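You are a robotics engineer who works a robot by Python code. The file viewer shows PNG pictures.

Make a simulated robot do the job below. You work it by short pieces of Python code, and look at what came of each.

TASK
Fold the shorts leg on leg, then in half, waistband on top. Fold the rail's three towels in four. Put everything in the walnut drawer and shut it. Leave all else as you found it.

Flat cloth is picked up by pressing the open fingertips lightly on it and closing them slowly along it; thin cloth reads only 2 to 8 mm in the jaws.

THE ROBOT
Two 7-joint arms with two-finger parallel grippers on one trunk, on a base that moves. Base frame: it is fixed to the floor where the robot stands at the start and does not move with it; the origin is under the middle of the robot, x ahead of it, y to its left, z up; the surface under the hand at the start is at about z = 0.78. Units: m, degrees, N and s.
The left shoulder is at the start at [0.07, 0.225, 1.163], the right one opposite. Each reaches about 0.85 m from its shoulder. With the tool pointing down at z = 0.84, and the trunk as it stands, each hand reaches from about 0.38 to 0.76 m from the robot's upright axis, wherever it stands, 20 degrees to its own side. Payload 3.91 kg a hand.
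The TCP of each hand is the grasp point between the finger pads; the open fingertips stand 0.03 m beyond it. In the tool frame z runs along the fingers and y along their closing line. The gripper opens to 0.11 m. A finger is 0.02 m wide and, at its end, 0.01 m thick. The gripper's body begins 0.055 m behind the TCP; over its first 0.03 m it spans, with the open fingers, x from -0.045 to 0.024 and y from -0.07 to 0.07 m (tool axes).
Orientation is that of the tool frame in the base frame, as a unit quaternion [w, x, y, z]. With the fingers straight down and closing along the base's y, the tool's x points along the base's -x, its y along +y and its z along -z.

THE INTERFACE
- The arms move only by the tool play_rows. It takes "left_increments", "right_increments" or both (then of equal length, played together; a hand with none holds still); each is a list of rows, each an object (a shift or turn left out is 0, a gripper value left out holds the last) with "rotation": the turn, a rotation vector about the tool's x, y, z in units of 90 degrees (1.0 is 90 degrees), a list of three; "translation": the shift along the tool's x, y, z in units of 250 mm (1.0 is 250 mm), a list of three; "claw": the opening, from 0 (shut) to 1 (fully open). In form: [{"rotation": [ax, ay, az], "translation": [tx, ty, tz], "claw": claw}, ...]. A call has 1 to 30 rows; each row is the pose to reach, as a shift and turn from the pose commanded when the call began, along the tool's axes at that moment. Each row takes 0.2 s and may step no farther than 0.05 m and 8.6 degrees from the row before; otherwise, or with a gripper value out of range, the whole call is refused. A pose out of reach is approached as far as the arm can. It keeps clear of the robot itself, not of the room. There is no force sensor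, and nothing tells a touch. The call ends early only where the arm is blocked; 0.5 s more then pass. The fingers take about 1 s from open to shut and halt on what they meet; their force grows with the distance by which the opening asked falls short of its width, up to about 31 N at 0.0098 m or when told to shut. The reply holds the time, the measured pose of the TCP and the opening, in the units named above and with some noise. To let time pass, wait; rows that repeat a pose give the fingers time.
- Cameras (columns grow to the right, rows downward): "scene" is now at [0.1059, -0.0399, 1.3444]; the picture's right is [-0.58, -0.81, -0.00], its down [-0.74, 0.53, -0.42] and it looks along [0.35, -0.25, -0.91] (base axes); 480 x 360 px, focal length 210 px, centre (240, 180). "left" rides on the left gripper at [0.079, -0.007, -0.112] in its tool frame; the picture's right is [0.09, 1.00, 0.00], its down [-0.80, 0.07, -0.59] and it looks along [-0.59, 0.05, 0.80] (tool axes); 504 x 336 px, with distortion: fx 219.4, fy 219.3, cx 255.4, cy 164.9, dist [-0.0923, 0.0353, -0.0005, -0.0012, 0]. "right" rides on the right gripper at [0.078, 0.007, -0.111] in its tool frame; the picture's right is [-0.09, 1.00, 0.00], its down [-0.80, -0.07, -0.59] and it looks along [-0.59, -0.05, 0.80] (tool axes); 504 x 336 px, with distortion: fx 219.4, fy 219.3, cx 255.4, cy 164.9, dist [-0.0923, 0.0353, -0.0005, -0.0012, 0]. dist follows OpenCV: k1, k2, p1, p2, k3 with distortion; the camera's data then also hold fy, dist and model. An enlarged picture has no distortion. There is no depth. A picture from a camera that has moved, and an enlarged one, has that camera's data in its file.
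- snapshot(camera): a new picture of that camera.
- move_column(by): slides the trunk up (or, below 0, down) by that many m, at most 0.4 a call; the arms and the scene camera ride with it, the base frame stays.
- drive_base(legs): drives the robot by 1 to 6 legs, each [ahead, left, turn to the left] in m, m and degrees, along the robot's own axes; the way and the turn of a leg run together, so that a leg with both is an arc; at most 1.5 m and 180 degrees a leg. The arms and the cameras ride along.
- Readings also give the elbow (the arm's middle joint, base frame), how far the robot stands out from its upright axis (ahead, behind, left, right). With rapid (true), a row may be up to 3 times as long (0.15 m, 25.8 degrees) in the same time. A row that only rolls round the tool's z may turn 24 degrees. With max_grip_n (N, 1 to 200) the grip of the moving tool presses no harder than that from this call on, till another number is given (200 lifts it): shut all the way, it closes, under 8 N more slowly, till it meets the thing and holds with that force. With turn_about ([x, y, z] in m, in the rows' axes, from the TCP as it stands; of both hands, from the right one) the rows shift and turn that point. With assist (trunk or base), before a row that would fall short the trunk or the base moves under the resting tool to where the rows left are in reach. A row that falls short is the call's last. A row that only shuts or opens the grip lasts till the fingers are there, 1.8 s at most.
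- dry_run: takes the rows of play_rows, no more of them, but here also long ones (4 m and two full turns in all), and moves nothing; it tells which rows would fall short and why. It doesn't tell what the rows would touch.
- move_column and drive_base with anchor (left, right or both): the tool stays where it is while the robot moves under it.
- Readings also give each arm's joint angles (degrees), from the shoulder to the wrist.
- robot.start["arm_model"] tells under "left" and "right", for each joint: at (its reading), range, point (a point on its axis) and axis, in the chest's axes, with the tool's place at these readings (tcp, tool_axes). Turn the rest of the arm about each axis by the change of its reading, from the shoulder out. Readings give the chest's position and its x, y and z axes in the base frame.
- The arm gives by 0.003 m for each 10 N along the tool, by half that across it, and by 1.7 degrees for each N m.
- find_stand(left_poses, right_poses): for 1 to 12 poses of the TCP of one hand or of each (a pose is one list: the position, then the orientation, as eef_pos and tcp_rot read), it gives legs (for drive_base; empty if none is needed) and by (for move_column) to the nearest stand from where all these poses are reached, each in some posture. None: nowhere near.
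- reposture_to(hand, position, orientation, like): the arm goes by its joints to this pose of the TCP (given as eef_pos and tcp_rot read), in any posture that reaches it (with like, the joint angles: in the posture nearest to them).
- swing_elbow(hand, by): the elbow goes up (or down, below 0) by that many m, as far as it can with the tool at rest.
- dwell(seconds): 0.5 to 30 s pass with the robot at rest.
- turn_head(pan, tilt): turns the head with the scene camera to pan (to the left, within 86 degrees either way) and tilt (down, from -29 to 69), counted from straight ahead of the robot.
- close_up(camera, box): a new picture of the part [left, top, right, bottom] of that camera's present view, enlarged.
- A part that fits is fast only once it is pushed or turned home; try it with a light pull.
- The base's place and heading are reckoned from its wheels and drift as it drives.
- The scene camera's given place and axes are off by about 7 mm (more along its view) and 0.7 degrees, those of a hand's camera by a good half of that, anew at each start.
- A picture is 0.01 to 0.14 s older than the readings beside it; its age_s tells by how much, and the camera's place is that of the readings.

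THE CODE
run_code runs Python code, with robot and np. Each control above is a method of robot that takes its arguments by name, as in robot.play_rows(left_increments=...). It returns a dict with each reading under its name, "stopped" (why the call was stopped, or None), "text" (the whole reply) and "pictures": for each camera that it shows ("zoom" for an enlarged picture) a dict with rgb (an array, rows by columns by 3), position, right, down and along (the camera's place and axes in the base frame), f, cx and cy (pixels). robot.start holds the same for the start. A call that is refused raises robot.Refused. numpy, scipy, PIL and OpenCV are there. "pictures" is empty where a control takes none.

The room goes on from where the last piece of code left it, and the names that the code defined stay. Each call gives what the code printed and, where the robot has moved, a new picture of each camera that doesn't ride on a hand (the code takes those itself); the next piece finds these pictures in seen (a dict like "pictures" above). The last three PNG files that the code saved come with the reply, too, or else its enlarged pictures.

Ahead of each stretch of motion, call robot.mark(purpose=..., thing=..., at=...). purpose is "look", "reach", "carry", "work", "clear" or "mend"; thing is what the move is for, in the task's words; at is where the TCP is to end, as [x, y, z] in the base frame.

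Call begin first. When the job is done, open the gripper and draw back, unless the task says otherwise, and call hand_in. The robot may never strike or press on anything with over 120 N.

Request:
begin()

```text
The code runs in /workdir/runs/start0.
t: 0.0
left_eef_pos: [0.3074, -0.0058, 0.7847]
left_tcp_rot: [-0.001, 0.0, 1.0, 0.001]
left_opening: 0.11
left_joint angles: [-0.3, 8.2, -50.0, 117.7, 13.7, -111.7, 37.6]
left_elbow: [0.081, 0.253, 0.864]
right_eef_pos: [0.3576, -0.3665, 0.8365]
right_tcp_rot: [-0.001, 0.0, 1.0, 0.0]
right_opening: 0.11
right_joint angles: [51.5, 82.9, -61.3, 118.7, -83.6, -8.6, 124.2]
right_elbow: [0.119, -0.521, 1.136]
trunk travel left (down, up): [-0.658, 0.282]
robot x, y, heading: [0.0023, 0.0006, -0.1]
stands out: [0.42, 0.26, 0.33, 0.59]
chest position: [0.0028, -0.0021, 1.1628]
chest axes: [[1.0, 0.0, -0.0024], [0.0, 1.0, 0.0018], [0.0024, -0.0018, 1.0]]
head pan, tilt: [-35.5, 64.7]
at 0 s; pictures: scene
```

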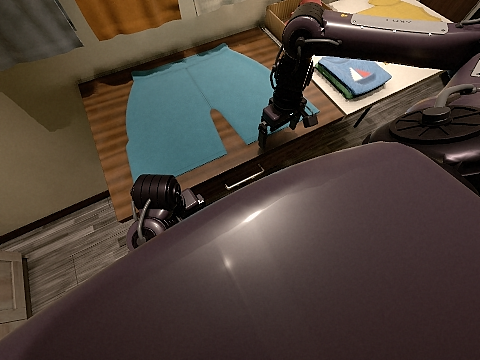

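```python
import json
s=robot.start
for k,v in s.items():
    if k not in('pictures',): print(k, ':', v if k!='text' else '')
print({k:{a:b for a,b in v.items() if a!='rgb'} for k,v in s['pictures'].items()})
from PIL import Image
def save(p,name,scale=1):
    im=Image.fromarray(p['rgb'] if isinstance(p,dict) else p)
    if scale!=1: im=im.resize((int(im.width*scale),int(im.height*scale)),Image.LANCZOS)
    im.save(name)
L=robot.snapshot(camera='left'); R=robot.snapshot(camera='right')
print(L['text'])
print({k:{a:b for a,b in v.items() if a!='rgb'} for k,v in L['pictures'].items()})
save(L['pictures']['left'],'l.png',2); save(R['pictures']['right'],'r.png',2); save(s['pictures']['scene'],'s.png',2.5)
```

```text
stopped : None
text : 
t : 0.0
left_eef_pos : [0.3074, -0.0058, 0.7847]
left_tcp_rot : [-0.001, 0.0, 1.0, 0.001]
left_opening : 0.11
left_joint angles : [-0.3, 8.2, -50.0, 117.7, 13.7, -111.7, 37.6]
left_elbow : [0.081, 0.253, 0.864]
right_eef_pos : [0.3576, -0.3665, 0.8365]
right_tcp_rot : [-0.001, 0.0, 1.0, 0.0]
right_opening : 0.11
right_joint angles : [51.5, 82.9, -61.3, 118.7, -83.6, -8.6, 124.2]
right_elbow : [0.119, -0.521, 1.136]
trunk travel left (down, up) : [-0.658, 0.282]
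robot x, y, heading : [0.0023, 0.0006, -0.1]
stands out : [0.42, 0.26, 0.33, 0.59]
chest position : [0.0028, -0.0021, 1.1628]
chest axes : [[1.0, 0.0, -0.0024], [0.0, 1.0, 0.0018], [0.0024, -0.0018, 1.0]]
head pan, tilt : [-35.5, 64.7]
arm_model : {'left': {'at': [-0.28, 8.24, -49.99, 117.7, 13.67, -111.69, 37.57], 'range': [[-66.0, 170.0], [-23.0, 147.0], [-147.0, 147.0], [2.0, 144.0], [-84.0, 84.0], [-115.0, 115.0], [-172.0, 172.0]], 'point': [[0.0672, 0.1571, 0.0001], [0.0672, 0.2271, -0.0001], [0.067, 0.2398, -0.0891], [0.0793, 0.2544, -0.2992], [0.2477, 0.0398, -0.2144], [0.3028, -0.0026, -0.1864], [0.303, -0.0027, -0.2414]], 'axis': [[0.0, -1.0, 0.0018], [1.0, 0.0, -0.0025], [0.0025, -0.1416, 0.9899], [-0.7662, -0.6364, -0.0891], [-0.2965, 0.2271, 0.9276], [-0.6097, -0.7926, -0.0008], [-0.0038, 0.0019, 1.0]], 'slides': [False, False, False, False, False, False, False], 'tcp': [0.3036, -0.003, -0.3764], 'tool_axes': [[-1.0, -0.0001, -0.0038], [-0.0001, 1.0, -0.0019], [0.0038, -0.0019, -1.0]]}, 'right': {'at': [51.46, 82.89, -61.3, 118.7, -83.64, -8.61, 124.21], 'range': [[-66.0, 170.0], [-23.0, 147.0], [-147.0, 147.0], [2.0, 144.0], [-84.0, 84.0], [-115.0, 115.0], [-172.0, 172.0]], 'point': [[0.0672, -0.1529, 0.0006], [0.0672, -0.2229, 0.0008], [0.0759, -0.3122, -0.006], [0.1159, -0.5185, -0.0251], [0.3588, -0.3719, -0.0588], [0.3528, -0.3629, -0.133], [0.353, -0.363, -0.188]], 'axis': [[0.0, -1.0, 0.0018], [-0.6212, -0.0014, -0.7837], [0.097, -0.9924, -0.0751], [0.1715, -0.0577, 0.9835], [0.556, -0.8185, -0.1449], [0.8273, 0.5617, 0.0014], [0.0038, -0.0031, -1.0]], 'slides': [False, False, False, False, False, False, False], 'tcp': [0.3535, -0.3635, -0.323], 'tool_axes': [[-1.0, 0.0007, -0.0038], [0.0007, 1.0, -0.0031], [0.0038, -0.0031, -1.0]]}}
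{'scene': {'position': array([ 0.1059, -0.0399,  1.3444]), 'right': array([-5.804e-01, -8.143e-01, -1.000e-04]), 'down': array([-0.7371,  0.5254, -0.425 ]), 'along': array([ 0.3461, -0.2466, -0.9052]), 'f': 209.9, 'cx': 240.0, 'cy': 180.0, 'age_s': 0.031}, 'right': {'position': array([ 0.2797, -0.3597,  0.9484]), 'right': array([8.770e-02, 9.962e-01, 3.000e-04]), 'down': array([ 0.8017, -0.0708,  0.5936]), 'along': array([ 0.5913, -0.0519, -0.8047]), 'f': 219.4, 'cx': 255.4, 'cy': 164.9, 'fy': 219.3, 'dist': array([-0.0923,  0.0353, -0.0005, -0.0012,  0.    ]), 'model': 'radial', 'age_s': 0.045}, 'left': {'position': array([ 0.2282, -0.0131,  0.8972]), 'right': array([-0.0882,  0.9962,  0.0011]), 'down': array([0.8016, 0.0703, 0.5936]), 'along': array([ 0.5913,  0.0533, -0.8048]), 'f': 219.4, 'cx': 255.4, 'cy': 164.9, 'fy': 219.3, 'dist': array([-0.0923,  0.0353, -0.0005, -0.0012,  0.    ]), 'model': 'radial', 'age_s': 0.025}}
taken
{'left': {'position': array([ 0.2282, -0.0131,  0.8972]), 'right': array([-0.0882,  0.9962,  0.0011]), 'down': array([0.8016, 0.0703, 0.5936]), 'along': array([ 0.5913,  0.0533, -0.8048]), 'f': 219.4, 'cx': 255.4, 'cy': 164.9, 'fy': 219.3, 'dist': array([-0.0923,  0.0353, -0.0005, -0.0012,  0.    ]), 'model': 'radial', 'age_s': 0.025}}
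at 0 s; pictures: l.png, r.png, s.png
```

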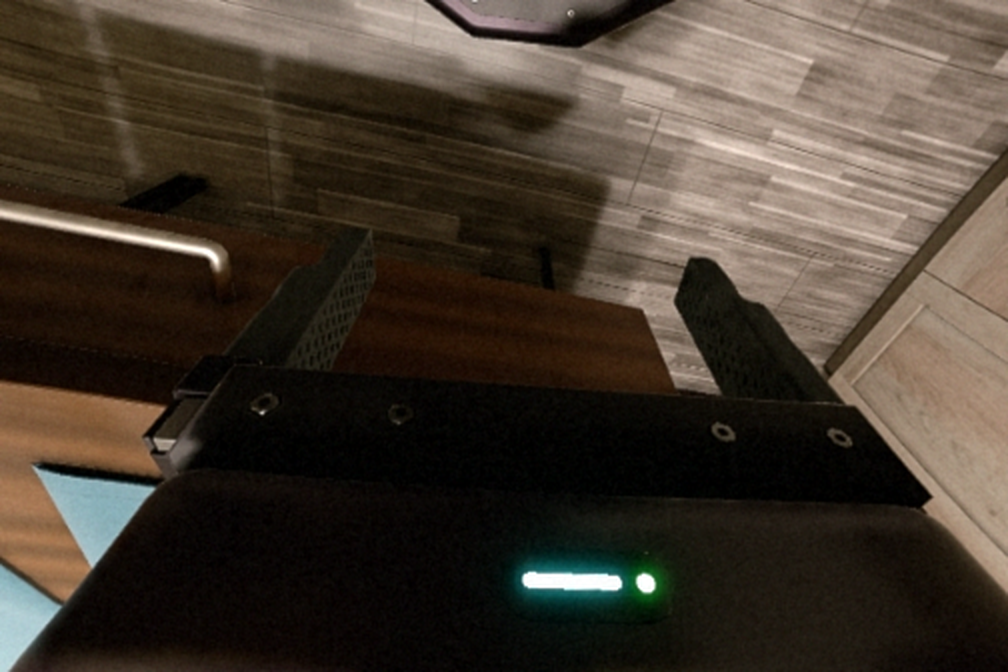

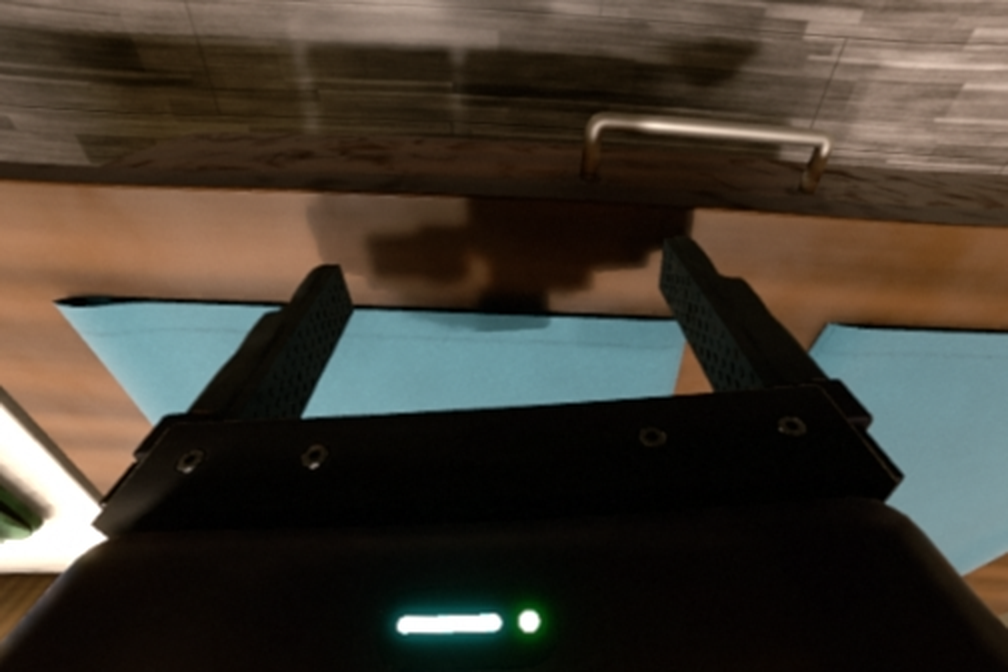

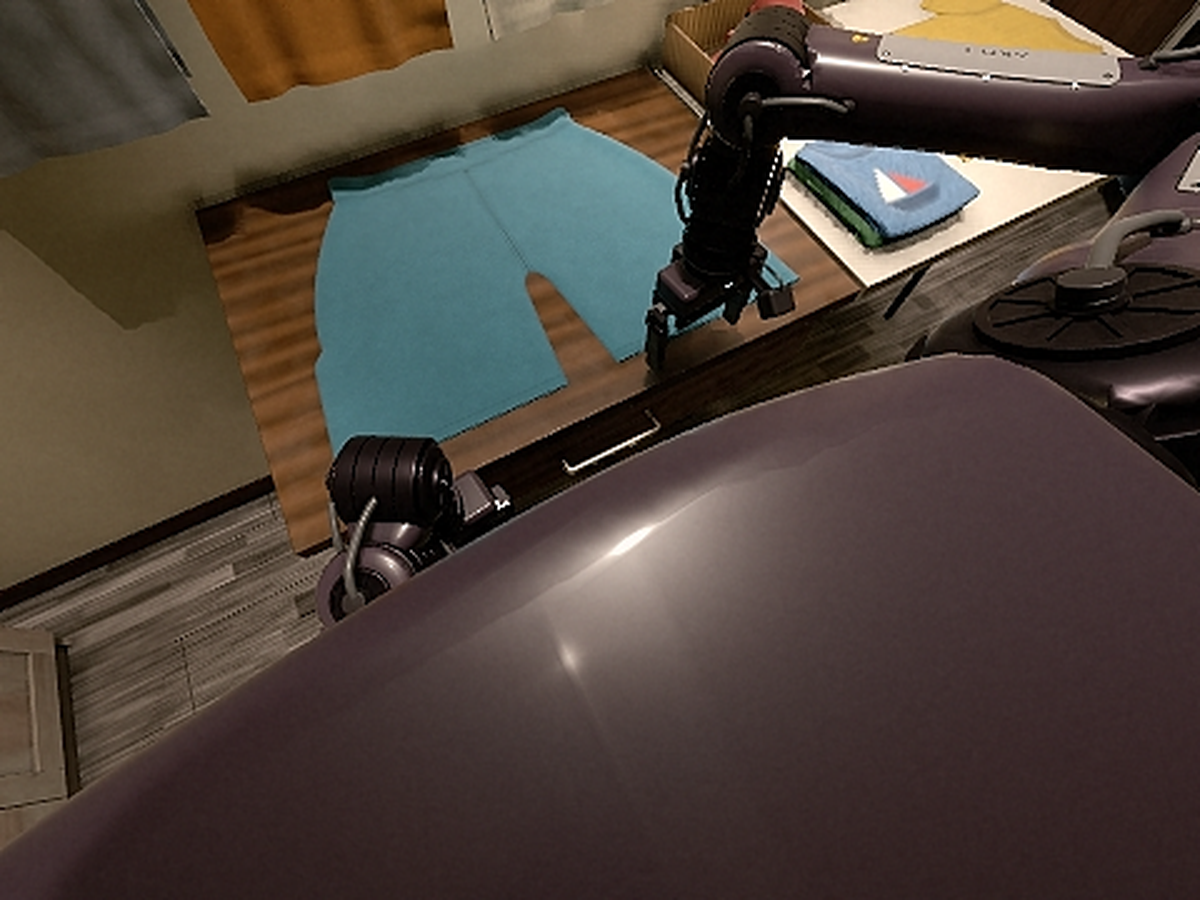

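```python
robot.mark(purpose='look',thing='rail, towels and shorts',at=[0.3576,-0.3665,0.8365])
r=robot.turn_head(pan=-15,tilt=25)
print(r['text'])
p=r['pictures']['scene'] if r['pictures'] else robot.snapshot(camera='scene')['pictures']['scene']
P1=p
print({a:b for a,b in p.items() if a!='rgb'})
save(p,'s.png',2.5)
```

```text
t: 1.5
left_eef_pos: [0.3076, -0.0057, 0.7846]
left_tcp_rot: [-0.001, 0.0, 1.0, 0.002]
left_opening: 0.11
left_joint angles: [-0.3, 8.2, -49.9, 117.6, 13.7, -111.8, 37.5]
left_elbow: [0.082, 0.253, 0.864]
right_eef_pos: [0.3577, -0.3668, 0.8366]
right_tcp_rot: [-0.001, 0.0, 1.0, 0.001]
right_opening: 0.11
right_joint angles: [51.5, 82.9, -61.3, 118.6, -83.7, -8.5, 124.1]
right_elbow: [0.119, -0.521, 1.137]
trunk travel left (down, up): [-0.658, 0.282]
robot x, y, heading: [0.0023, 0.0006, -0.1]
stands out: [0.42, 0.26, 0.33, 0.59]
chest position: [0.0028, -0.0021, 1.1628]
chest axes: [[1.0, 0.0, -0.0024], [0.0, 1.0, 0.0018], [0.0024, -0.0018, 1.0]]
head pan, tilt: [-15.0, 24.9]
{'position': array([ 0.1496, -0.0283,  1.4037]), 'right': array([-0.2592, -0.9658, -0.0011]), 'down': array([-0.4091,  0.1108, -0.9057]), 'along': array([ 0.8749, -0.2343, -0.4239]), 'f': 209.9, 'cx': 240.0, 'cy': 180.0, 'age_s': 0.03}
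at 1 s; pictures: scene, s.png
```

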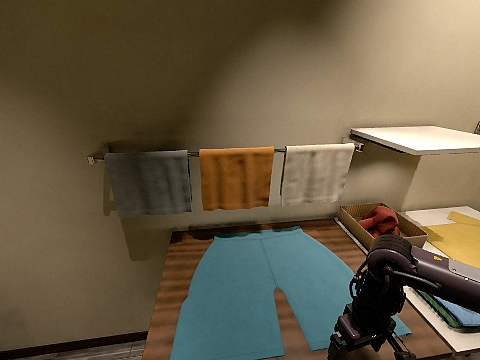

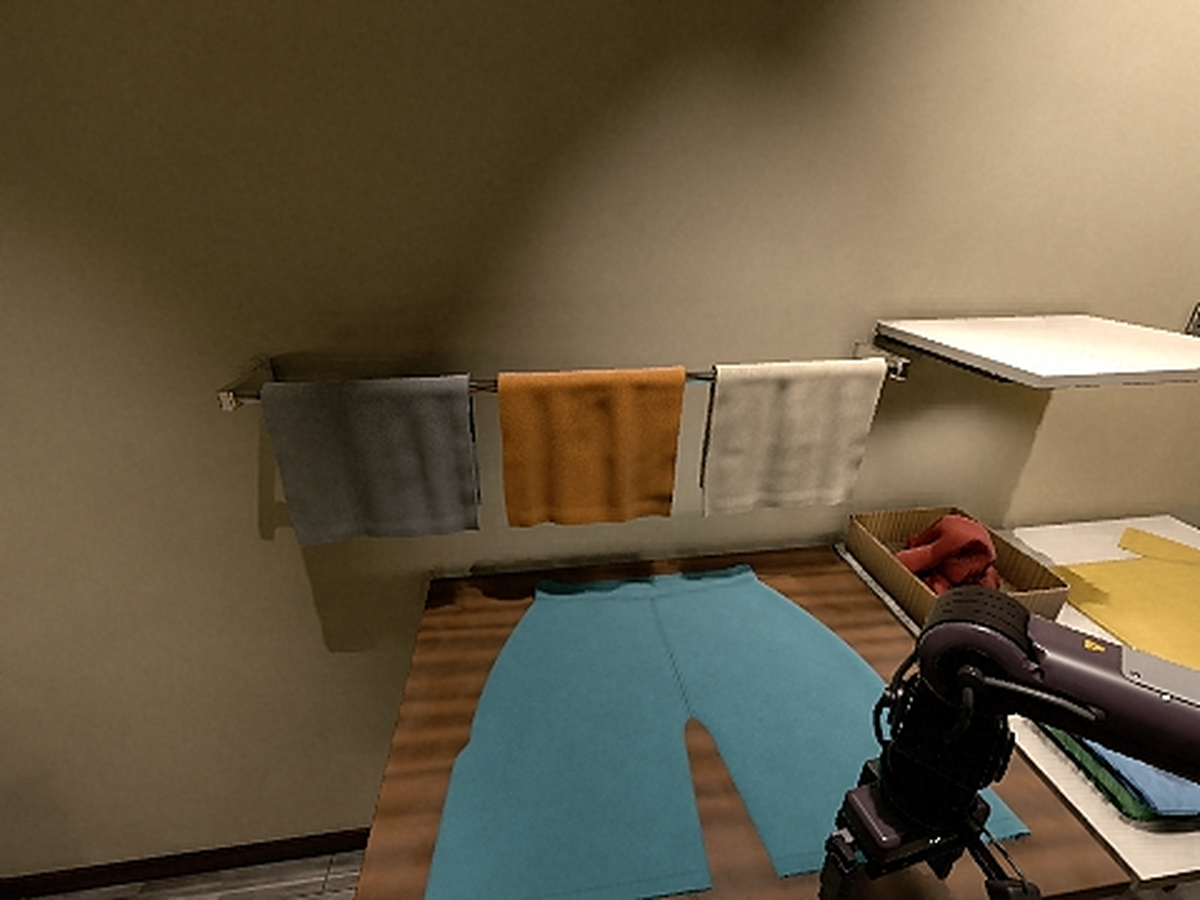

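```python
import cv2
from scipy.spatial.transform import Rotation as Rot
np.set_printoptions(precision=4,suppress=True)
def ray(p,u,v):
    if 'dist' in p and p['dist'] is not None and np.any(p['dist']):
        K=np.array([[p['f'],0,p['cx']],[0,p.get('fy',p['f']),p['cy']],[0,0,1]])
        x,y=cv2.undistortPointsIter(np.array([[[u,v]]],float),K,np.array(p['dist']),None,None,(3,50,1e-9))[0,0]
    else:
        x=(u-p['cx'])/p['f'];y=(v-p['cy'])/p.get('fy',p['f'])
    d=np.array(p['along'])+x*np.array(p['right'])+y*np.array(p['down'])
    return np.array(p['position']),d/np.linalg.norm(d)
def onz(p,u,v,z):
    o,d=ray(p,u,v);return o+d*(z-o[2])/d[2]
def onx(p,u,v,x):
    o,d=ray(p,u,v);return o+d*(x-o[0])/d[0]
def proj(p,X):
    X=np.atleast_2d(np.array(X,float))-np.array(p['position'])
    c=np.stack([X@np.array(p['right']),X@np.array(p['down']),X@np.array(p['along'])],1)
    x=c[:,0]/c[:,2];y=c[:,1]/c[:,2]
    if 'dist' in p and p['dist'] is not None:
        k1,k2,p1,p2,k3=p['dist'];r2=x*x+y*y;k=1+k1*r2+k2*r2**2+k3*r2**3
        x,y=x*k+2*p1*x*y+p2*(r2+2*x*x),y*k+p1*(r2+2*y*y)+2*p2*x*y
    return np.stack([p['f']*x+p['cx'],p.get('fy',p['f'])*y+p['cy']],1)
def tri(*obs):
    A=np.zeros((3,3));b=np.zeros(3);rs=[]
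    for p,u,v in obs:
        o,d=ray(p,u,v);M=np.eye(3)-np.outer(d,d);A+=M;b+=M@o;rs.append((o,M))
    X=np.linalg.solve(A,b)
    return X,[round(float(np.linalg.norm(M@(X-o))),4) for o,M in rs]
def zoom(cam,box,name=None):
    r=robot.close_up(camera=cam,box=box);p=r['pictures']['zoom']
    if name: save(p,name)
    return p
P0=robot.start['pictures']['scene']
Z1=zoom('scene',[80,125,220,230],'z1.png')
Z2=zoom('scene',[180,125,320,230],'z2.png')
Z3=zoom('scene',[270,115,410,220],'z3.png')
print(Z1['rgb'].shape,{a:b for a,b in Z1.items() if a!='rgb'})
for n,(u,v) in dict(bl=(196,208),br=(650,66),fl=(297,555),fr=(863,290),wl=(330,178),wr=(563,108),crotch=(533,272),hl_in=(567,384),hr_in=(617,363),hr_out=(800,281)).items():
    print(n,onz(P0,u/2.5,v/2.5,0.78))
for n,(u,v) in dict(bl=(431,580),br=(835,546),fr=(1132,884),wl=(537,587),wr=(750,565),crotch=(692,718),hl_in=(710,888),hr_in=(780,877),hr_out=(1030,834)).items():
    print(n,onz(P1,u/2.5,v/2.5,0.78))
```

```text
(360, 480, 3) {'position': array([ 0.1496, -0.0283,  1.4037]), 'right': array([-0.2592, -0.9658, -0.0011]), 'down': array([-0.4091,  0.1108, -0.9057]), 'along': array([ 0.8749, -0.2343, -0.4239]), 'f': 719.6, 'cx': 548.6, 'cy': 188.6, 'age_s': 0.03}
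bl [1.0076 0.07   0.78  ]
br [ 0.8944 -0.713   0.78  ]
fl [0.4101 0.1475 0.78  ]
fr [ 0.3096 -0.6329  0.78  ]
wl [ 0.9521 -0.1223  0.78  ]
wr [ 0.8852 -0.5175  0.78  ]
crotch [ 0.603  -0.2779  0.78  ]
hl_in [ 0.4209 -0.2132  0.78  ]
hr_in [ 0.4098 -0.2834  0.78  ]
hr_out [ 0.372  -0.5733  0.78  ]
bl [0.9746 0.072  0.78  ]
br [ 0.8725 -0.7117  0.78  ]
fr [ 0.295  -0.6242  0.78  ]
wl [ 0.9046 -0.1128  0.78  ]
wr [ 0.8619 -0.5152  0.78  ]
crotch [ 0.5861 -0.2724  0.78  ]
hl_in [ 0.4028 -0.2103  0.78  ]
hr_in [ 0.393  -0.2836  0.78  ]
hr_out [ 0.3578 -0.57    0.78  ]
at 1 s; pictures: z1.png, z2.png, z3.png
```

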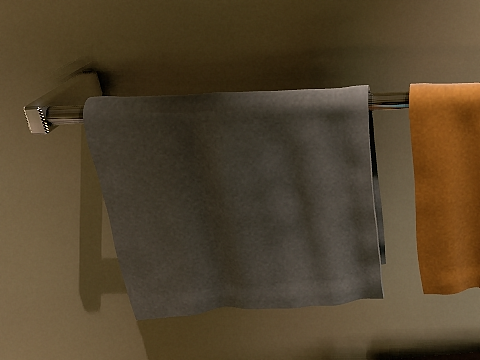

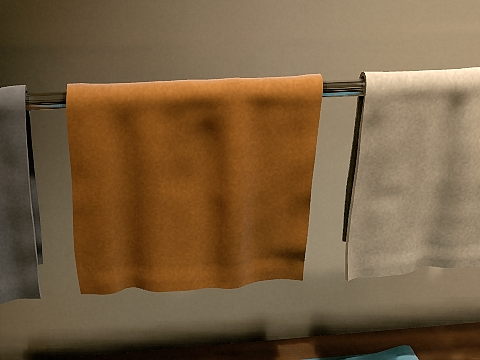

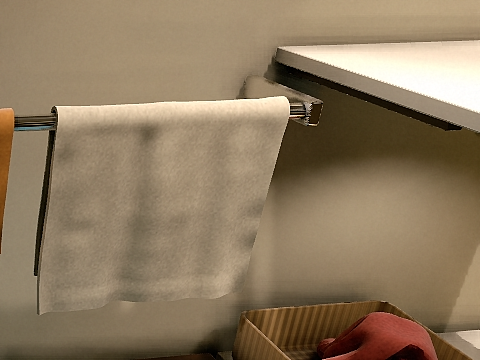

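```python
def hires(cam,box,k=3):
    """tile enlarged pictures into one pinhole picture, k times the resolution"""
    W,H=(480,360) if cam=='scene' else (504,336)
    tw,th=W/k,H/k
    l,t,r_,b=box
    nx=int(np.ceil((r_-l)/tw-1e-6));ny=int(np.ceil((b-t)/th-1e-6))
    out=None
    for j in range(ny):
        for i in range(nx):
            x0=min(l+i*tw,W-tw);y0=min(t+j*th,H-th)
            z=robot.close_up(camera=cam,box=[x0,y0,x0+tw,y0+th])['pictures']['zoom']
            if out is None:
                out={a:c for a,c in z.items() if a!='rgb'}
                out['rgb']=np.zeros((int((b-t)*k),int((r_-l)*k),3),np.uint8)
                out['cx']=z['cx']+(x0-l)*k;out['cy']=z['cy']+(y0-t)*k
            sc=z['f']/out['f']
            M=np.array([[1/sc,0,out['cx']-z['cx']/sc],[0,1/sc,out['cy']-z['cy']/sc]])
            sz=(out['rgb'].shape[1],out['rgb'].shape[0])
            w=cv2.warpAffine(z['rgb'],M,sz,flags=cv2.INTER_LINEAR,borderMode=cv2.BORDER_REPLICATE)
            m=cv2.warpAffine(np.ones(z['rgb'].shape[:2],np.uint8),M,sz,flags=cv2.INTER_NEAREST)>0
            out['rgb'][m]=w[m]
    return out
def gam(p,g=0.7):
    a=p['rgb'] if isinstance(p,dict) else p
    return (255*(a/255.)**g).astype(np.uint8)
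H1=hires('scene',[80,120,480,360],3)
save(gam(H1,0.8),'h1.png')
HL=hires('left',[0,0,504,336],2); HR=hires('right',[0,0,504,336],2)
save(gam(HL,0.6),'hl.png');save(gam(HR,0.6),'hr.png')
print({a:b for a,b in HL.items() if a!='rgb'})
```

```text
{'position': array([ 0.2286, -0.013 ,  0.8972]), 'right': array([-0.0882,  0.9962,  0.0022]), 'down': array([0.8023, 0.0697, 0.5928]), 'along': array([ 0.5904,  0.0541, -0.8054]), 'f': 409.1, 'cx': 506.8, 'cy': 325.3, 'age_s': 0.025}
at 1 s; pictures: h1.png, hl.png, hr.png
```

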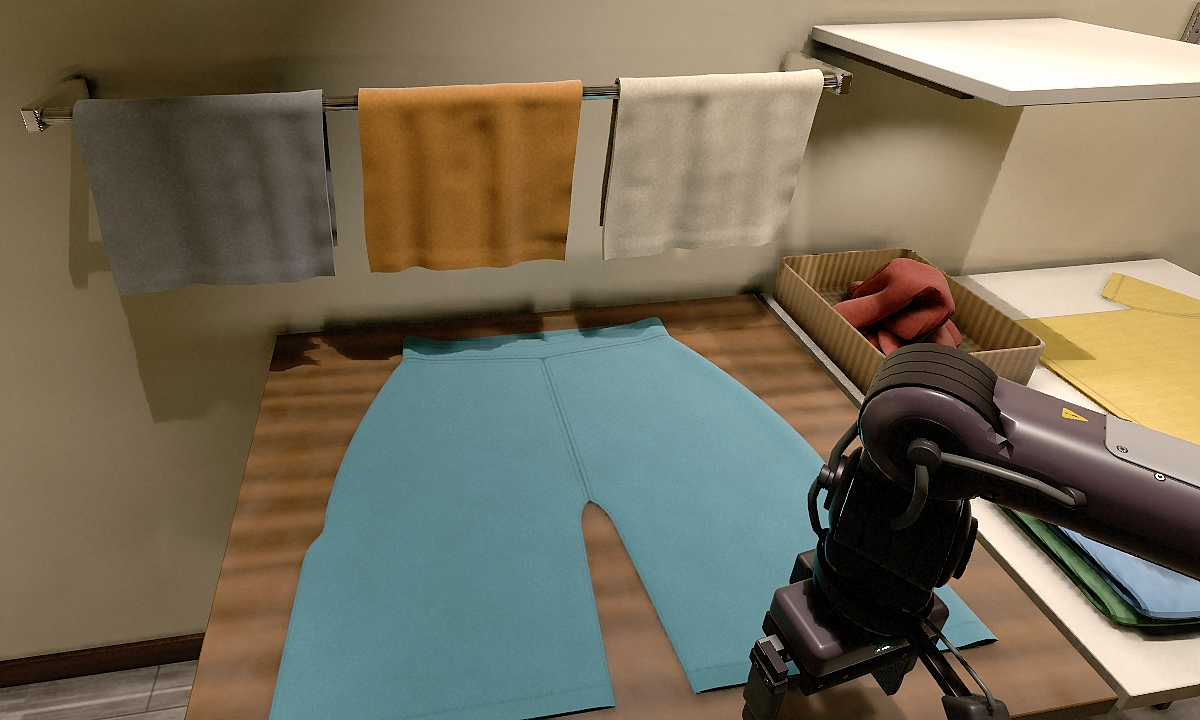

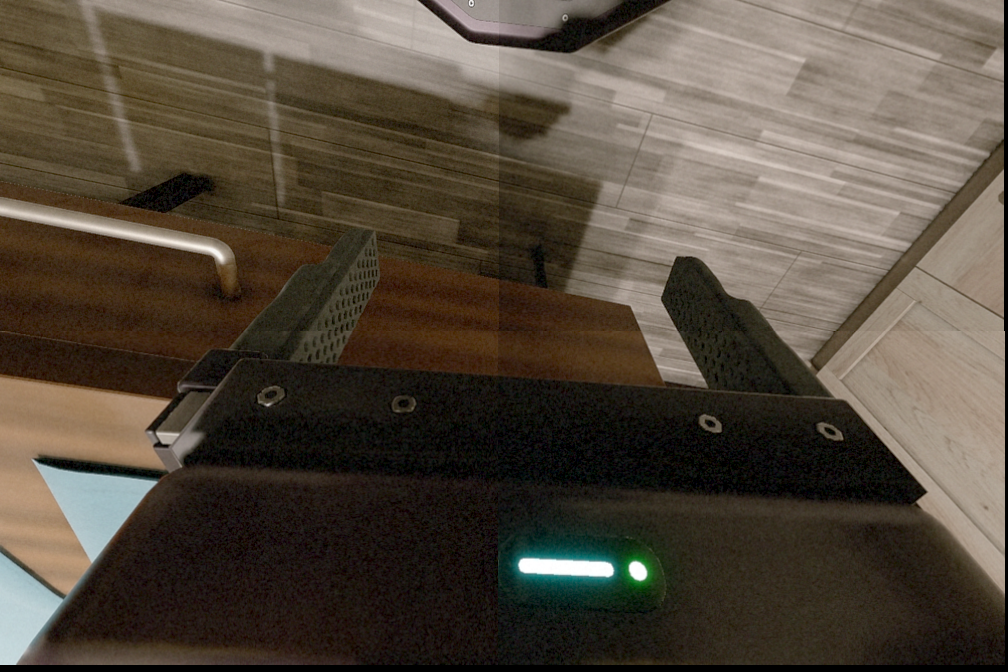

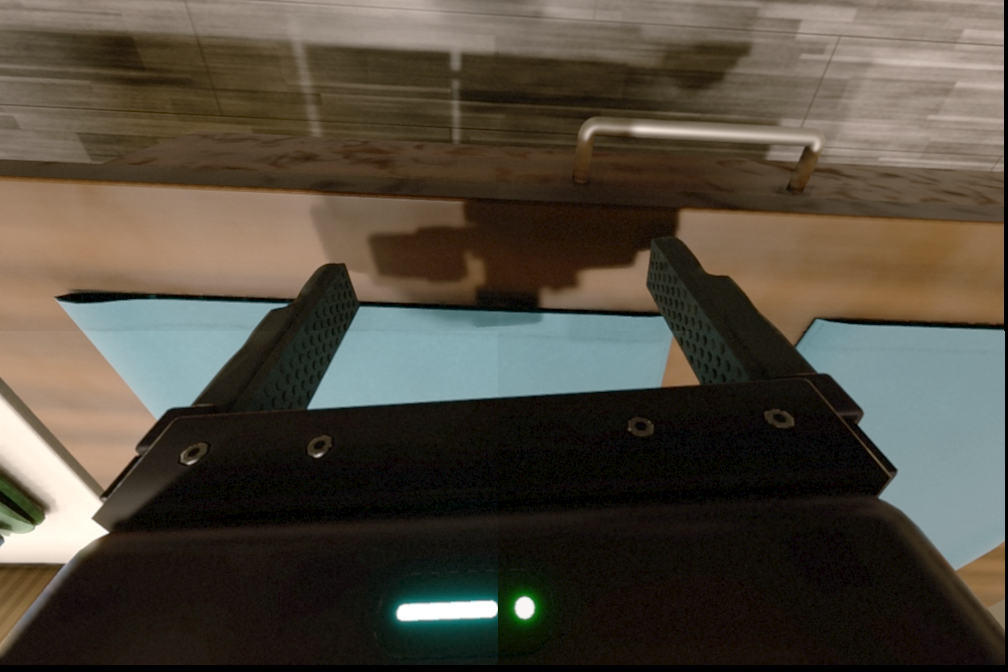

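```python
print('hl_in',tri((HL,34,459),(HR,815,319)),tri((HL,34,459),(HR,815,319),(H1,615,707)),tri((HL,34,459),(HR,815,319),(P0,567/2.5,384/2.5)))
print('hr_out',tri((HR,55,297),(H1,998,640)),tri((HR,55,297),(P0,800/2.5,281/2.5)))
print('post l',tri((HL,230,294),(HR,796,190)))
print('bar l corner',tri((HL,220,248),(HR,815,138)))
for z in (0.78,):
  for n,(u,v) in dict(e1=(0,177),e2=(500,199),e3=(1000,223)).items(): print(n,onz(HR,u,v,z))
  for n,(u,v) in dict(e1=(0,375),e2=(170,398)).items(): print(n,onz(HL,u,v,z))
print('legs',onz(HL,205,180,0),onz(HL,540,247,0))
for z in (0.1,0.2,0.3): print('base front',z,onz(HL,470,42,z),onz(HL,575,52,z),onz(HL,420,0,z),onz(HL,670,0,z))
print('cabinet floor',onz(HL,812,365,0),onz(HL,1004,140,0))
print('baseboard',onz(H1,0,686,0),onz(H1,198,660,0))
```

```text
hl_in (array([ 0.4109, -0.217 ,  0.7813]), [0.0012, 0.0012]) (array([ 0.4071, -0.2149,  0.7808]), [0.0013, 0.0051, 0.0062]) (array([ 0.4144, -0.2151,  0.7811]), [0.0048, 0.0014, 0.0059])
hr_out (array([ 0.3476, -0.5415,  0.8148]), [0.0015, 0.0015]) (array([ 0.3495, -0.5342,  0.8207]), [0.0031, 0.0031])
post l (array([ 0.3839, -0.1761,  0.6753]), [0.0017, 0.0017])
bar l corner (array([ 0.3524, -0.1734,  0.6732]), [0.0016, 0.0016])
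e1 [ 0.3114 -0.5679  0.78  ]
e2 [ 0.3381 -0.3679  0.78  ]
e3 [ 0.3677 -0.1533  0.78  ]
e1 [ 0.3555 -0.1995  0.78  ]
e2 [ 0.3631 -0.1388  0.78  ]
legs [ 0.5553 -0.6351  0.    ] [0.6482 0.1058 0.    ]
base front 0.1 [ 0.2566 -0.0679  0.1   ] [0.255  0.1022 0.1   ] [ 0.2106 -0.1458  0.1   ] [0.1769 0.2345 0.1   ]
base front 0.2 [ 0.2531 -0.061   0.2   ] [0.2517 0.0878 0.2   ] [ 0.2129 -0.1291  0.2   ] [0.1834 0.2034 0.2   ]
base front 0.3 [ 0.2496 -0.0541  0.3   ] [0.2483 0.0733 0.3   ] [ 0.2151 -0.1124  0.3   ] [0.1899 0.1724 0.3   ]
cabinet floor [ 0.9529  0.9537 -0.    ] [0.3289 1.0199 0.    ]
baseboard [1.0566 0.6926 0.    ] [1.0054 0.328  0.    ]
at 1 s; pictures: none, as the robot has not moved
```

```python
robot.mark(purpose='look',thing='walnut drawer',at=[0.3576,-0.3665,0.8365])
r=robot.turn_head(pan=-50,tilt=38)
H2=hires('scene',[0,0,480,360],3)
save(gam(H2,0.7),'h2.png')
```

```text
at 3 s; pictures: scene, h2.png
```

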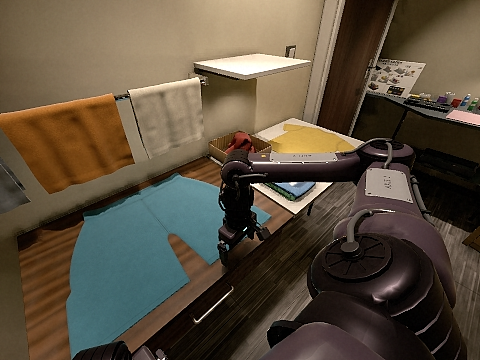

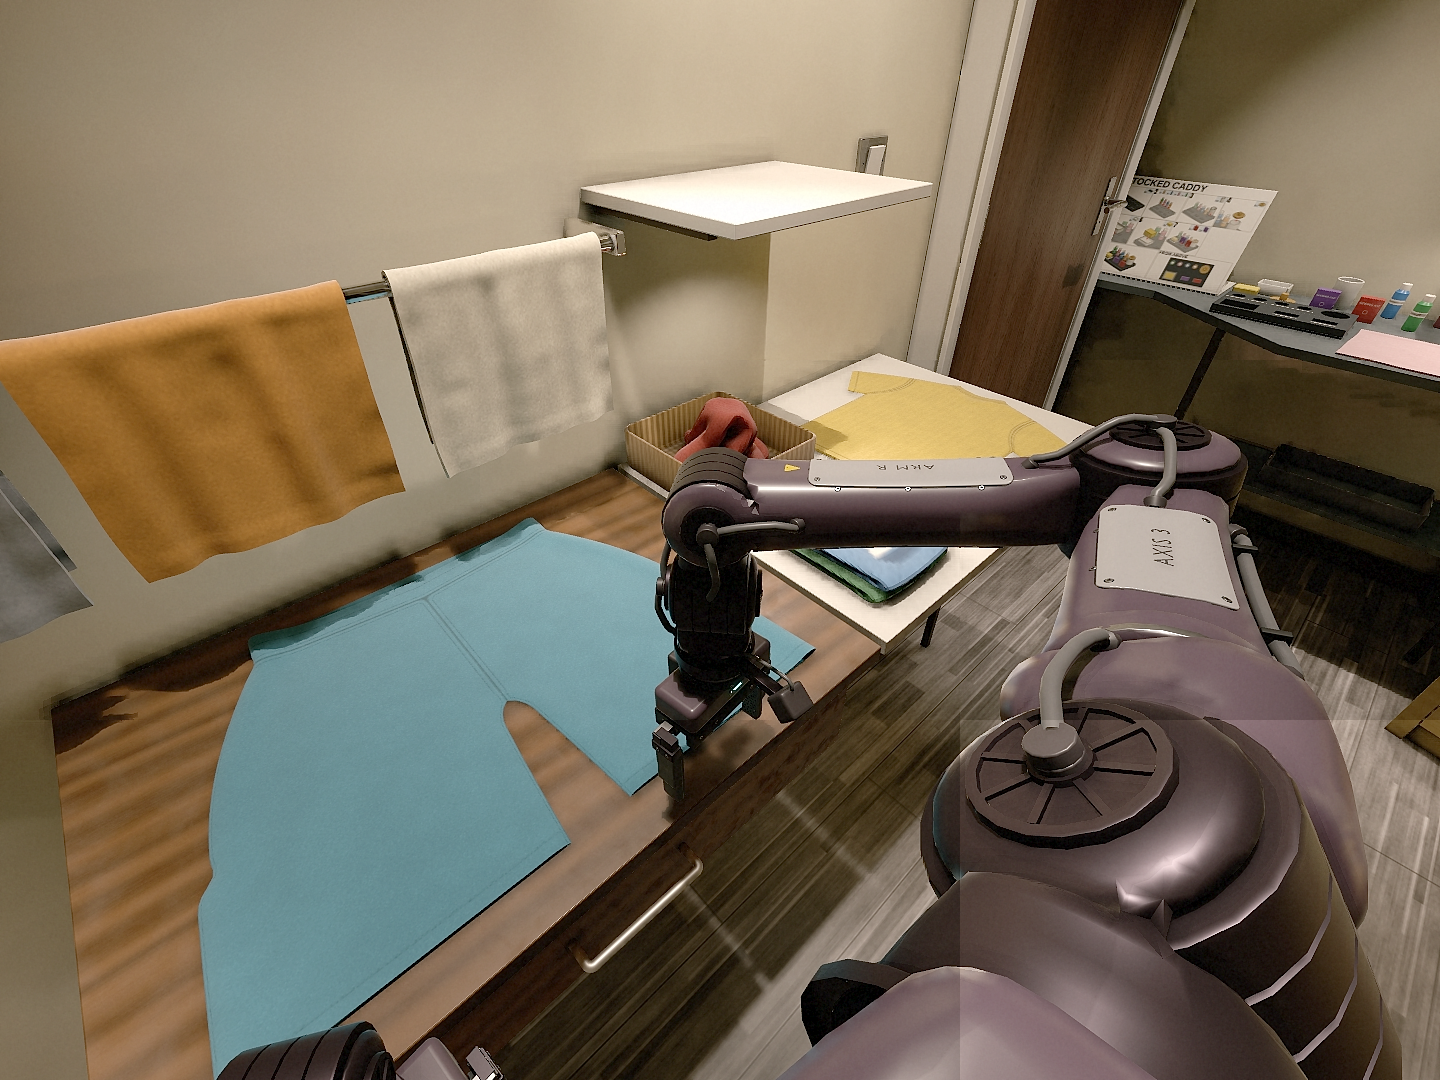

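```python
from scipy.optimize import least_squares
def corr(p,c):
    q=dict(p);Rm=np.stack([p['right'],p['down'],p['along']],1)
    R2=Rm@Rot.from_rotvec(c[:3]).as_matrix()
    q['position']=np.array(p['position'])+Rm@c[3:6]
    q['right'],q['down'],q['along']=R2[:,0],R2[:,1],R2[:,2]
    return q
pics={'P0':(P0,'scene',1.0),'H1':(H1,'scene',2.0),'H2':(H2,'scene',2.0),'HL':(HL,'left',2.0),'HR':(HR,'right',2.0)}
k=2.5
F={
'hl_in':dict(HL=(34,459),HR=(815,319),H1=(615,707),P0=(567/k,384/k),H2=(570,843)),
'hr_in':dict(H1=(696,692),P0=(617/k,363/k),H2=(632,794)),
'hr_out':dict(HR=(55,297),H1=(998,640),P0=(800/k,281/k),H2=(816,651)),
'crotch':dict(H1=(590,501),H2=(513,700),P0=(533/k,272/k)),
'seam':dict(H1=(545,359),H2=(427,597),P0=(465/k,168/k)),
'wl':dict(H1=(405,337),H2=(249,635),P0=(329/k,178/k)),
'wr':dict(H1=(657,317),H2=(529,518),P0=(563/k,107/k)),
'bl':dict(H1=(277,335),H2=(52,709),P0=(196/k,208/k)),
'br':dict(H1=(753,293),H2=(615,467)),
'wt':dict(H1=(1129,697),H2=(884,641),P0=(868/k,287/k)),
'o_bl':dict(H1=(371,272),H2=(149,582),P0=(248/k,101/k)),
'o_br':dict(H1=(565,260),H2=(405,491),P0=(453/k,47/k)),
'w_bl':dict(H1=(604,260),H2=(449,478)),
'g_br':dict(H1=(335,275),H2=(92,604),P0=(208/k,116/k)),
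'o_tr':dict(H1=(581,81),H2=(337,281)),
'w_tl':dict(H1=(618,78),H2=(385,271)),
'sh1':dict(H1=(1003,93),H2=(737,226)),
'sh2':dict(H1=(814,27),H2=(583,188)),
'sh3':dict(H1=(1058,18),H2=(775,161)),
'post_l':dict(HL=(230,294),HR=(796,190),H2=(571,948)),
'post_r':dict(HR=(582,180),H2=(683,848)),
}
plane={'hl_in':0.004,'hr_in':0.004,'hr_out':0.005,'crotch':0.003,'seam':0.003,'wl':0.004,'wr':0.004,'bl':0,'br':0}
def BA(F,pics,plane,z0=0.78,zs=0.005):
    names=list(F);X0=[]
    for n in names:
        if n in plane:
            a=list(F[n])[0];X0.append(onz(pics[a][0],*F[n][a],0.78))
        else: X0.append(tri(*[(pics[a][0],*uv) for a,uv in F[n].items()])[0])
    def res(x):
        C={'scene':x[0:6],'left':x[6:12],'right':x[12:18]};zt=x[18];X=x[19:].reshape(-1,3)
        cp={a:corr(p,C[c]) for a,(p,c,s) in pics.items()}
        r=[x[0:3]/np.radians(0.5),x[3:6]/0.006,x[6:9]/np.radians(0.3),x[9:12]/0.003,x[12:15]/np.radians(0.3),x[15:18]/0.003,[(zt-z0)/zs]]
        for i,n in enumerate(names):
            for a,uv in F[n].items(): r.append((proj(cp[a],X[i])[0]-uv)/pics[a][2])
            if n in plane: r.append([(X[i,2]-zt-plane[n])/0.002])
        return np.concatenate(r)
    s=least_squares(res,np.r_[np.zeros(18),z0,np.ravel(X0)],loss='soft_l1',x_scale=0.01)
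    x=s.x
    return {'scene':x[0:6],'left':x[6:12],'right':x[12:18]},x[18],dict(zip(names,x[19:].reshape(-1,3))),s
CAL,zt,PT,s=BA(F,pics,plane)
print({c:(np.degrees(v[:3]),v[3:]) for c,v in CAL.items()},zt,np.sqrt(np.mean(s.fun**2)),np.abs(s.fun).max())
for n,v in PT.items(): print(n,v)
```

```text
{'scene': (array([0.0939, 0.4754, 0.1799]), array([0.0037, 0.0007, 0.0139])), 'left': (array([-0.0579, -0.1115,  0.0331]), array([-0.0016,  0.0002, -0.0021])), 'right': (array([0.2021, 0.2195, 0.0447]), array([ 0.0015, -0.0027,  0.0025]))} 0.7799894027256382 0.48169828820554883 2.3116845476621566
hl_in [ 0.4077 -0.2182  0.7834]
hr_in [ 0.399  -0.2896  0.784 ]
hr_out [ 0.3609 -0.5714  0.7856]
crotch [ 0.5893 -0.2832  0.7828]
seam [ 0.8214 -0.3141  0.7831]
wl [ 0.9253 -0.1313  0.784 ]
wr [ 0.8626 -0.5172  0.7841]
bl [0.9816 0.0548 0.78  ]
br [ 0.8801 -0.7107  0.7799]
wt [ 0.2925 -0.6077  0.813 ]
o_bl [ 0.8532 -0.0832  0.9507]
o_br [ 0.8122 -0.3316  0.9506]
w_bl [ 0.8071 -0.3862  0.9445]
g_br [ 0.877  -0.0373  0.9391]
o_tr [ 0.8373 -0.3488  1.185 ]
w_tl [ 0.8516 -0.4054  1.1806]
sh1 [ 0.6277 -0.7344  1.2019]
sh2 [ 0.9072 -0.7376  1.2151]
sh3 [ 0.8472 -1.1193  1.2185]
post_l [ 0.3806 -0.1771  0.6785]
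post_r [ 0.3608 -0.3169  0.6834]
at 3 s; pictures: none, as the robot has not moved
```

```python
def cs(p,cam='scene'): return corr(p,CAL[cam])
cHR=cs(HR,'right');cHL=cs(HL,'left');cH1=cs(H1);cH2=cs(H2);cP0=cs(P0)
E=np.array([onz(cHR,u,v,0.78) for u,v in[(0,177),(500,199),(1000,223)]]+[onz(cHL,u,v,0.78) for u,v in [(0,375),(170,398)]])
print(E); a,b=np.polyfit(E[:,1],E[:,0],1);print(np.degrees(np.arctan(a)),b)
YAW=-7.6
fl=onz(cP0,297/2.5,555/2.5,0.78);print(fl)
RD=Rot.from_euler('z',YAW,degrees=True).as_matrix()
cb=(PT['bl']+PT['br'])/2
# origin: front edge centre
t=(cb[0]-(a*cb[1]+b))/(RD[0,0]-a*RD[1,0]); OD=cb-t*RD[:,0];OD[2]=0;print('depth',t,'OD',OD)
def D2B(p): return OD+np.array(p,float)@RD.T
def B2D(p): return (np.array(p,float)-OD)@RD
for n,v in PT.items(): print(n,B2D(v))
print('fl',B2D(fl),'robot',B2D([0,0,0]))
def ortho(p,z=0.783,X=(-0.1,0.65),Y=(-0.5,0.5),res=0.001,grid=True,g=0.7):
    xs=np.arange(X[1],X[0],-res);ys=np.arange(Y[1],Y[0],-res)
    XX,YY=np.meshgrid(xs,ys,indexing='ij')
    Pn=D2B(np.stack([XX.ravel(),YY.ravel(),np.full(XX.size,z)],1))
    uv=proj(p,Pn).astype(np.float32)
    uv[(Pn-p['position'])@p['along']<0.01]=-10
    uv=uv.reshape(len(xs),len(ys),2)
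    im=cv2.remap(gam(p,g),uv[...,0],uv[...,1],cv2.INTER_LINEAR)
    if grid:
        ov=im.copy()
        for x in np.arange(np.ceil(X[0]*20)/20,X[1]+1e-9,0.05):
            r=int(round((X[1]-x)/res));cv2.line(ov,(0,r),(im.shape[1],r),(255,255,0),1);cv2.putText(im,'%.2f'%x,(2,r-2),0,0.4,(255,255,255),1);cv2.putText(ov,'%.2f'%x,(2,r-2),0,0.4,(255,255,255),1)
        for y in np.arange(np.ceil(Y[0]*20)/20,Y[1]+1e-9,0.05):
            c=int(round((Y[1]-y)/res));cv2.line(ov,(c,0),(c,im.shape[0]),(255,255,0),1);cv2.putText(im,'%.2f'%y,(c+1,12),0,0.4,(255,255,255),1);cv2.putText(ov,'%.2f'%y,(c+1,12),0,0.4,(255,255,255),1)
        im=cv2.addWeighted(im,0.75,ov,0.25,0)
    return im
save(ortho(cH2),'o1.png');save(ortho(cH1),'o2.png');save(ortho(cP0),'o3.png')
```

```text
[[ 0.3099 -0.5601  0.78  ]
 [ 0.3358 -0.3654  0.78  ]
 [ 0.3646 -0.1548  0.78  ]
 [ 0.3568 -0.205   0.78  ]
 [ 0.3646 -0.1432  0.78  ]]
7.570752509529336 0.3843088232070945
[0.4043 0.1314 0.78  ]
depth 0.5849798500844086 OD [ 0.351  -0.2506  0.    ]
hl_in [0.0519 0.0395 0.7834]
hr_in [ 0.0528 -0.0323  0.784 ]
hr_out [ 0.0523 -0.3167  0.7856]
crotch [ 0.2405 -0.0008  0.7828]
seam [ 0.4746 -0.0008  0.7831]
wl [0.5534 0.1942 0.784 ]
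wr [ 0.5424 -0.1966  0.7841]
bl [0.5846 0.3861 0.78  ]
br [ 0.5853 -0.3861  0.7799]
wt [-0.0107 -0.3617  0.813 ]
o_bl [0.4756 0.2323 0.9507]
o_br [ 0.4679 -0.0193  0.9506]
w_bl [ 0.4701 -0.0741  0.9445]
g_br [0.4932 0.2809 0.9391]
o_tr [ 0.495  -0.0331  1.185 ]
w_tl [ 0.5166 -0.0873  1.1806]
sh1 [ 0.3382 -0.443   1.2019]
sh2 [ 0.6157 -0.4092  1.2151]
sh3 [ 0.6067 -0.7955  1.2185]
post_l [0.0196 0.0767 0.6785]
post_r [ 0.0185 -0.0645  0.6834]
fl [0.0023 0.3857 0.78  ] robot [-0.3811  0.202   0.    ]
at 3 s; pictures: o1.png, o2.png, o3.png
```

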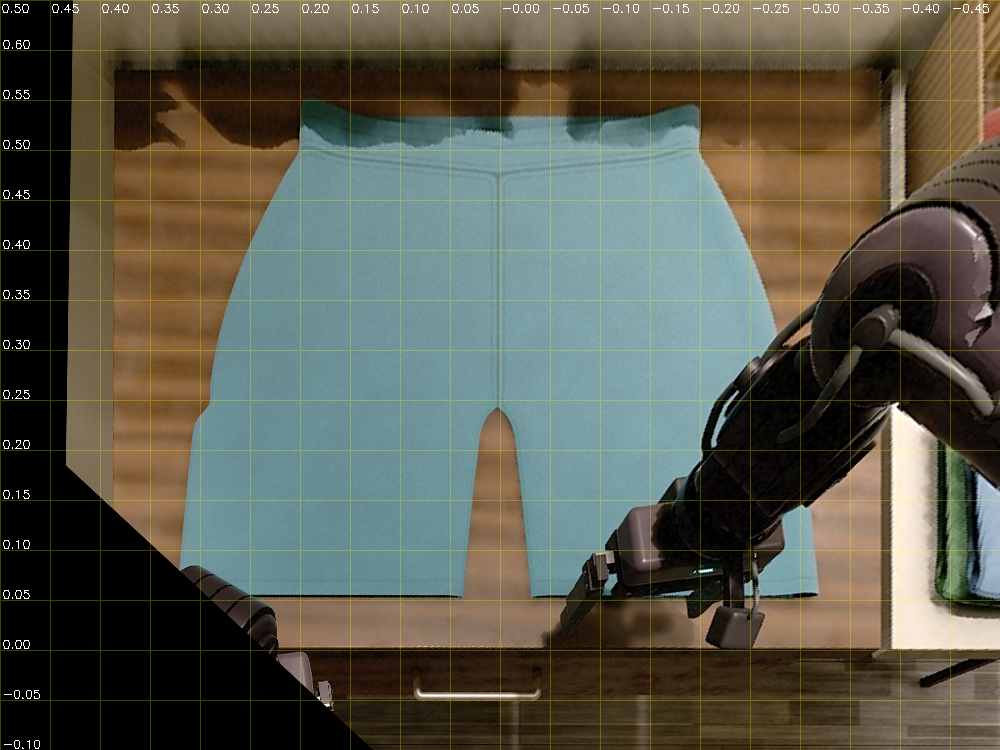

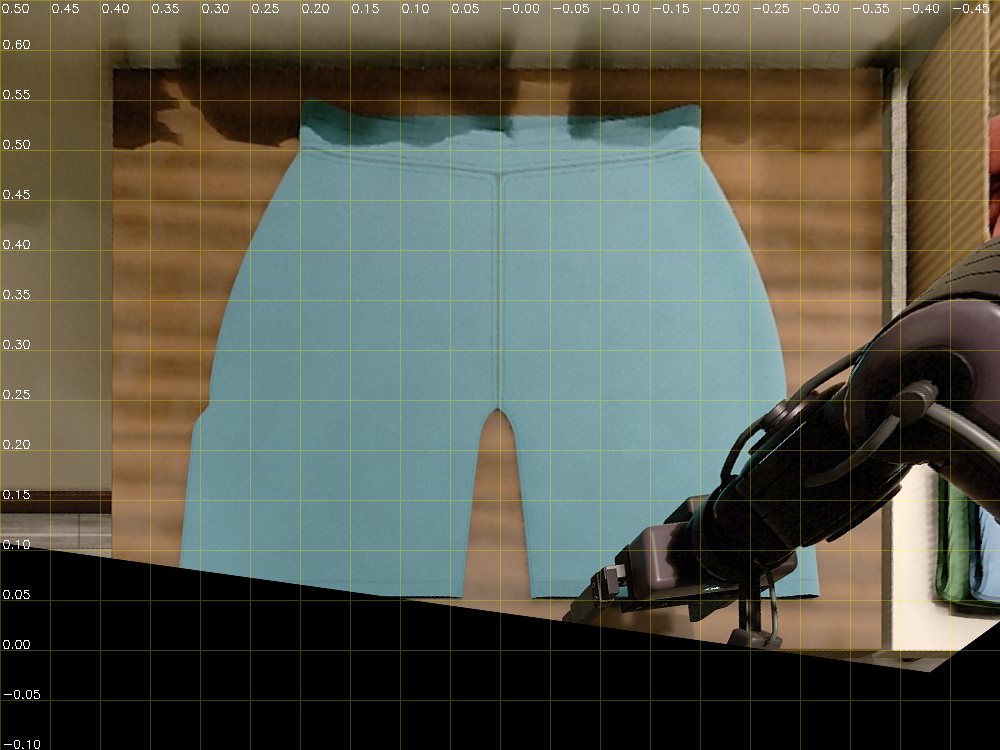

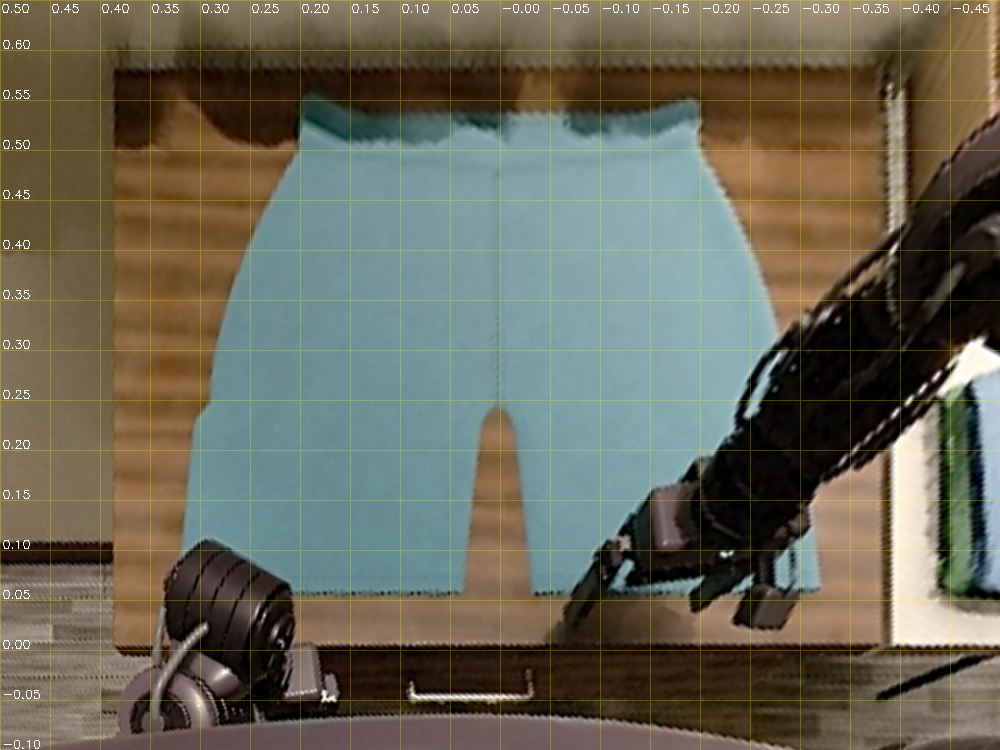

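```python
a=zoom('left',[0,200,100,267]);save(gam(a,0.6),'a.png',2)
b=zoom('right',[10,120,130,200]);save(gam(b,0.6),'b.png',2)
c=hires('scene',[0,80,220,220],6);save(gam(c,0.6),'c.png')
```

```text
at 3 s; pictures: a.png, b.png, c.png
```

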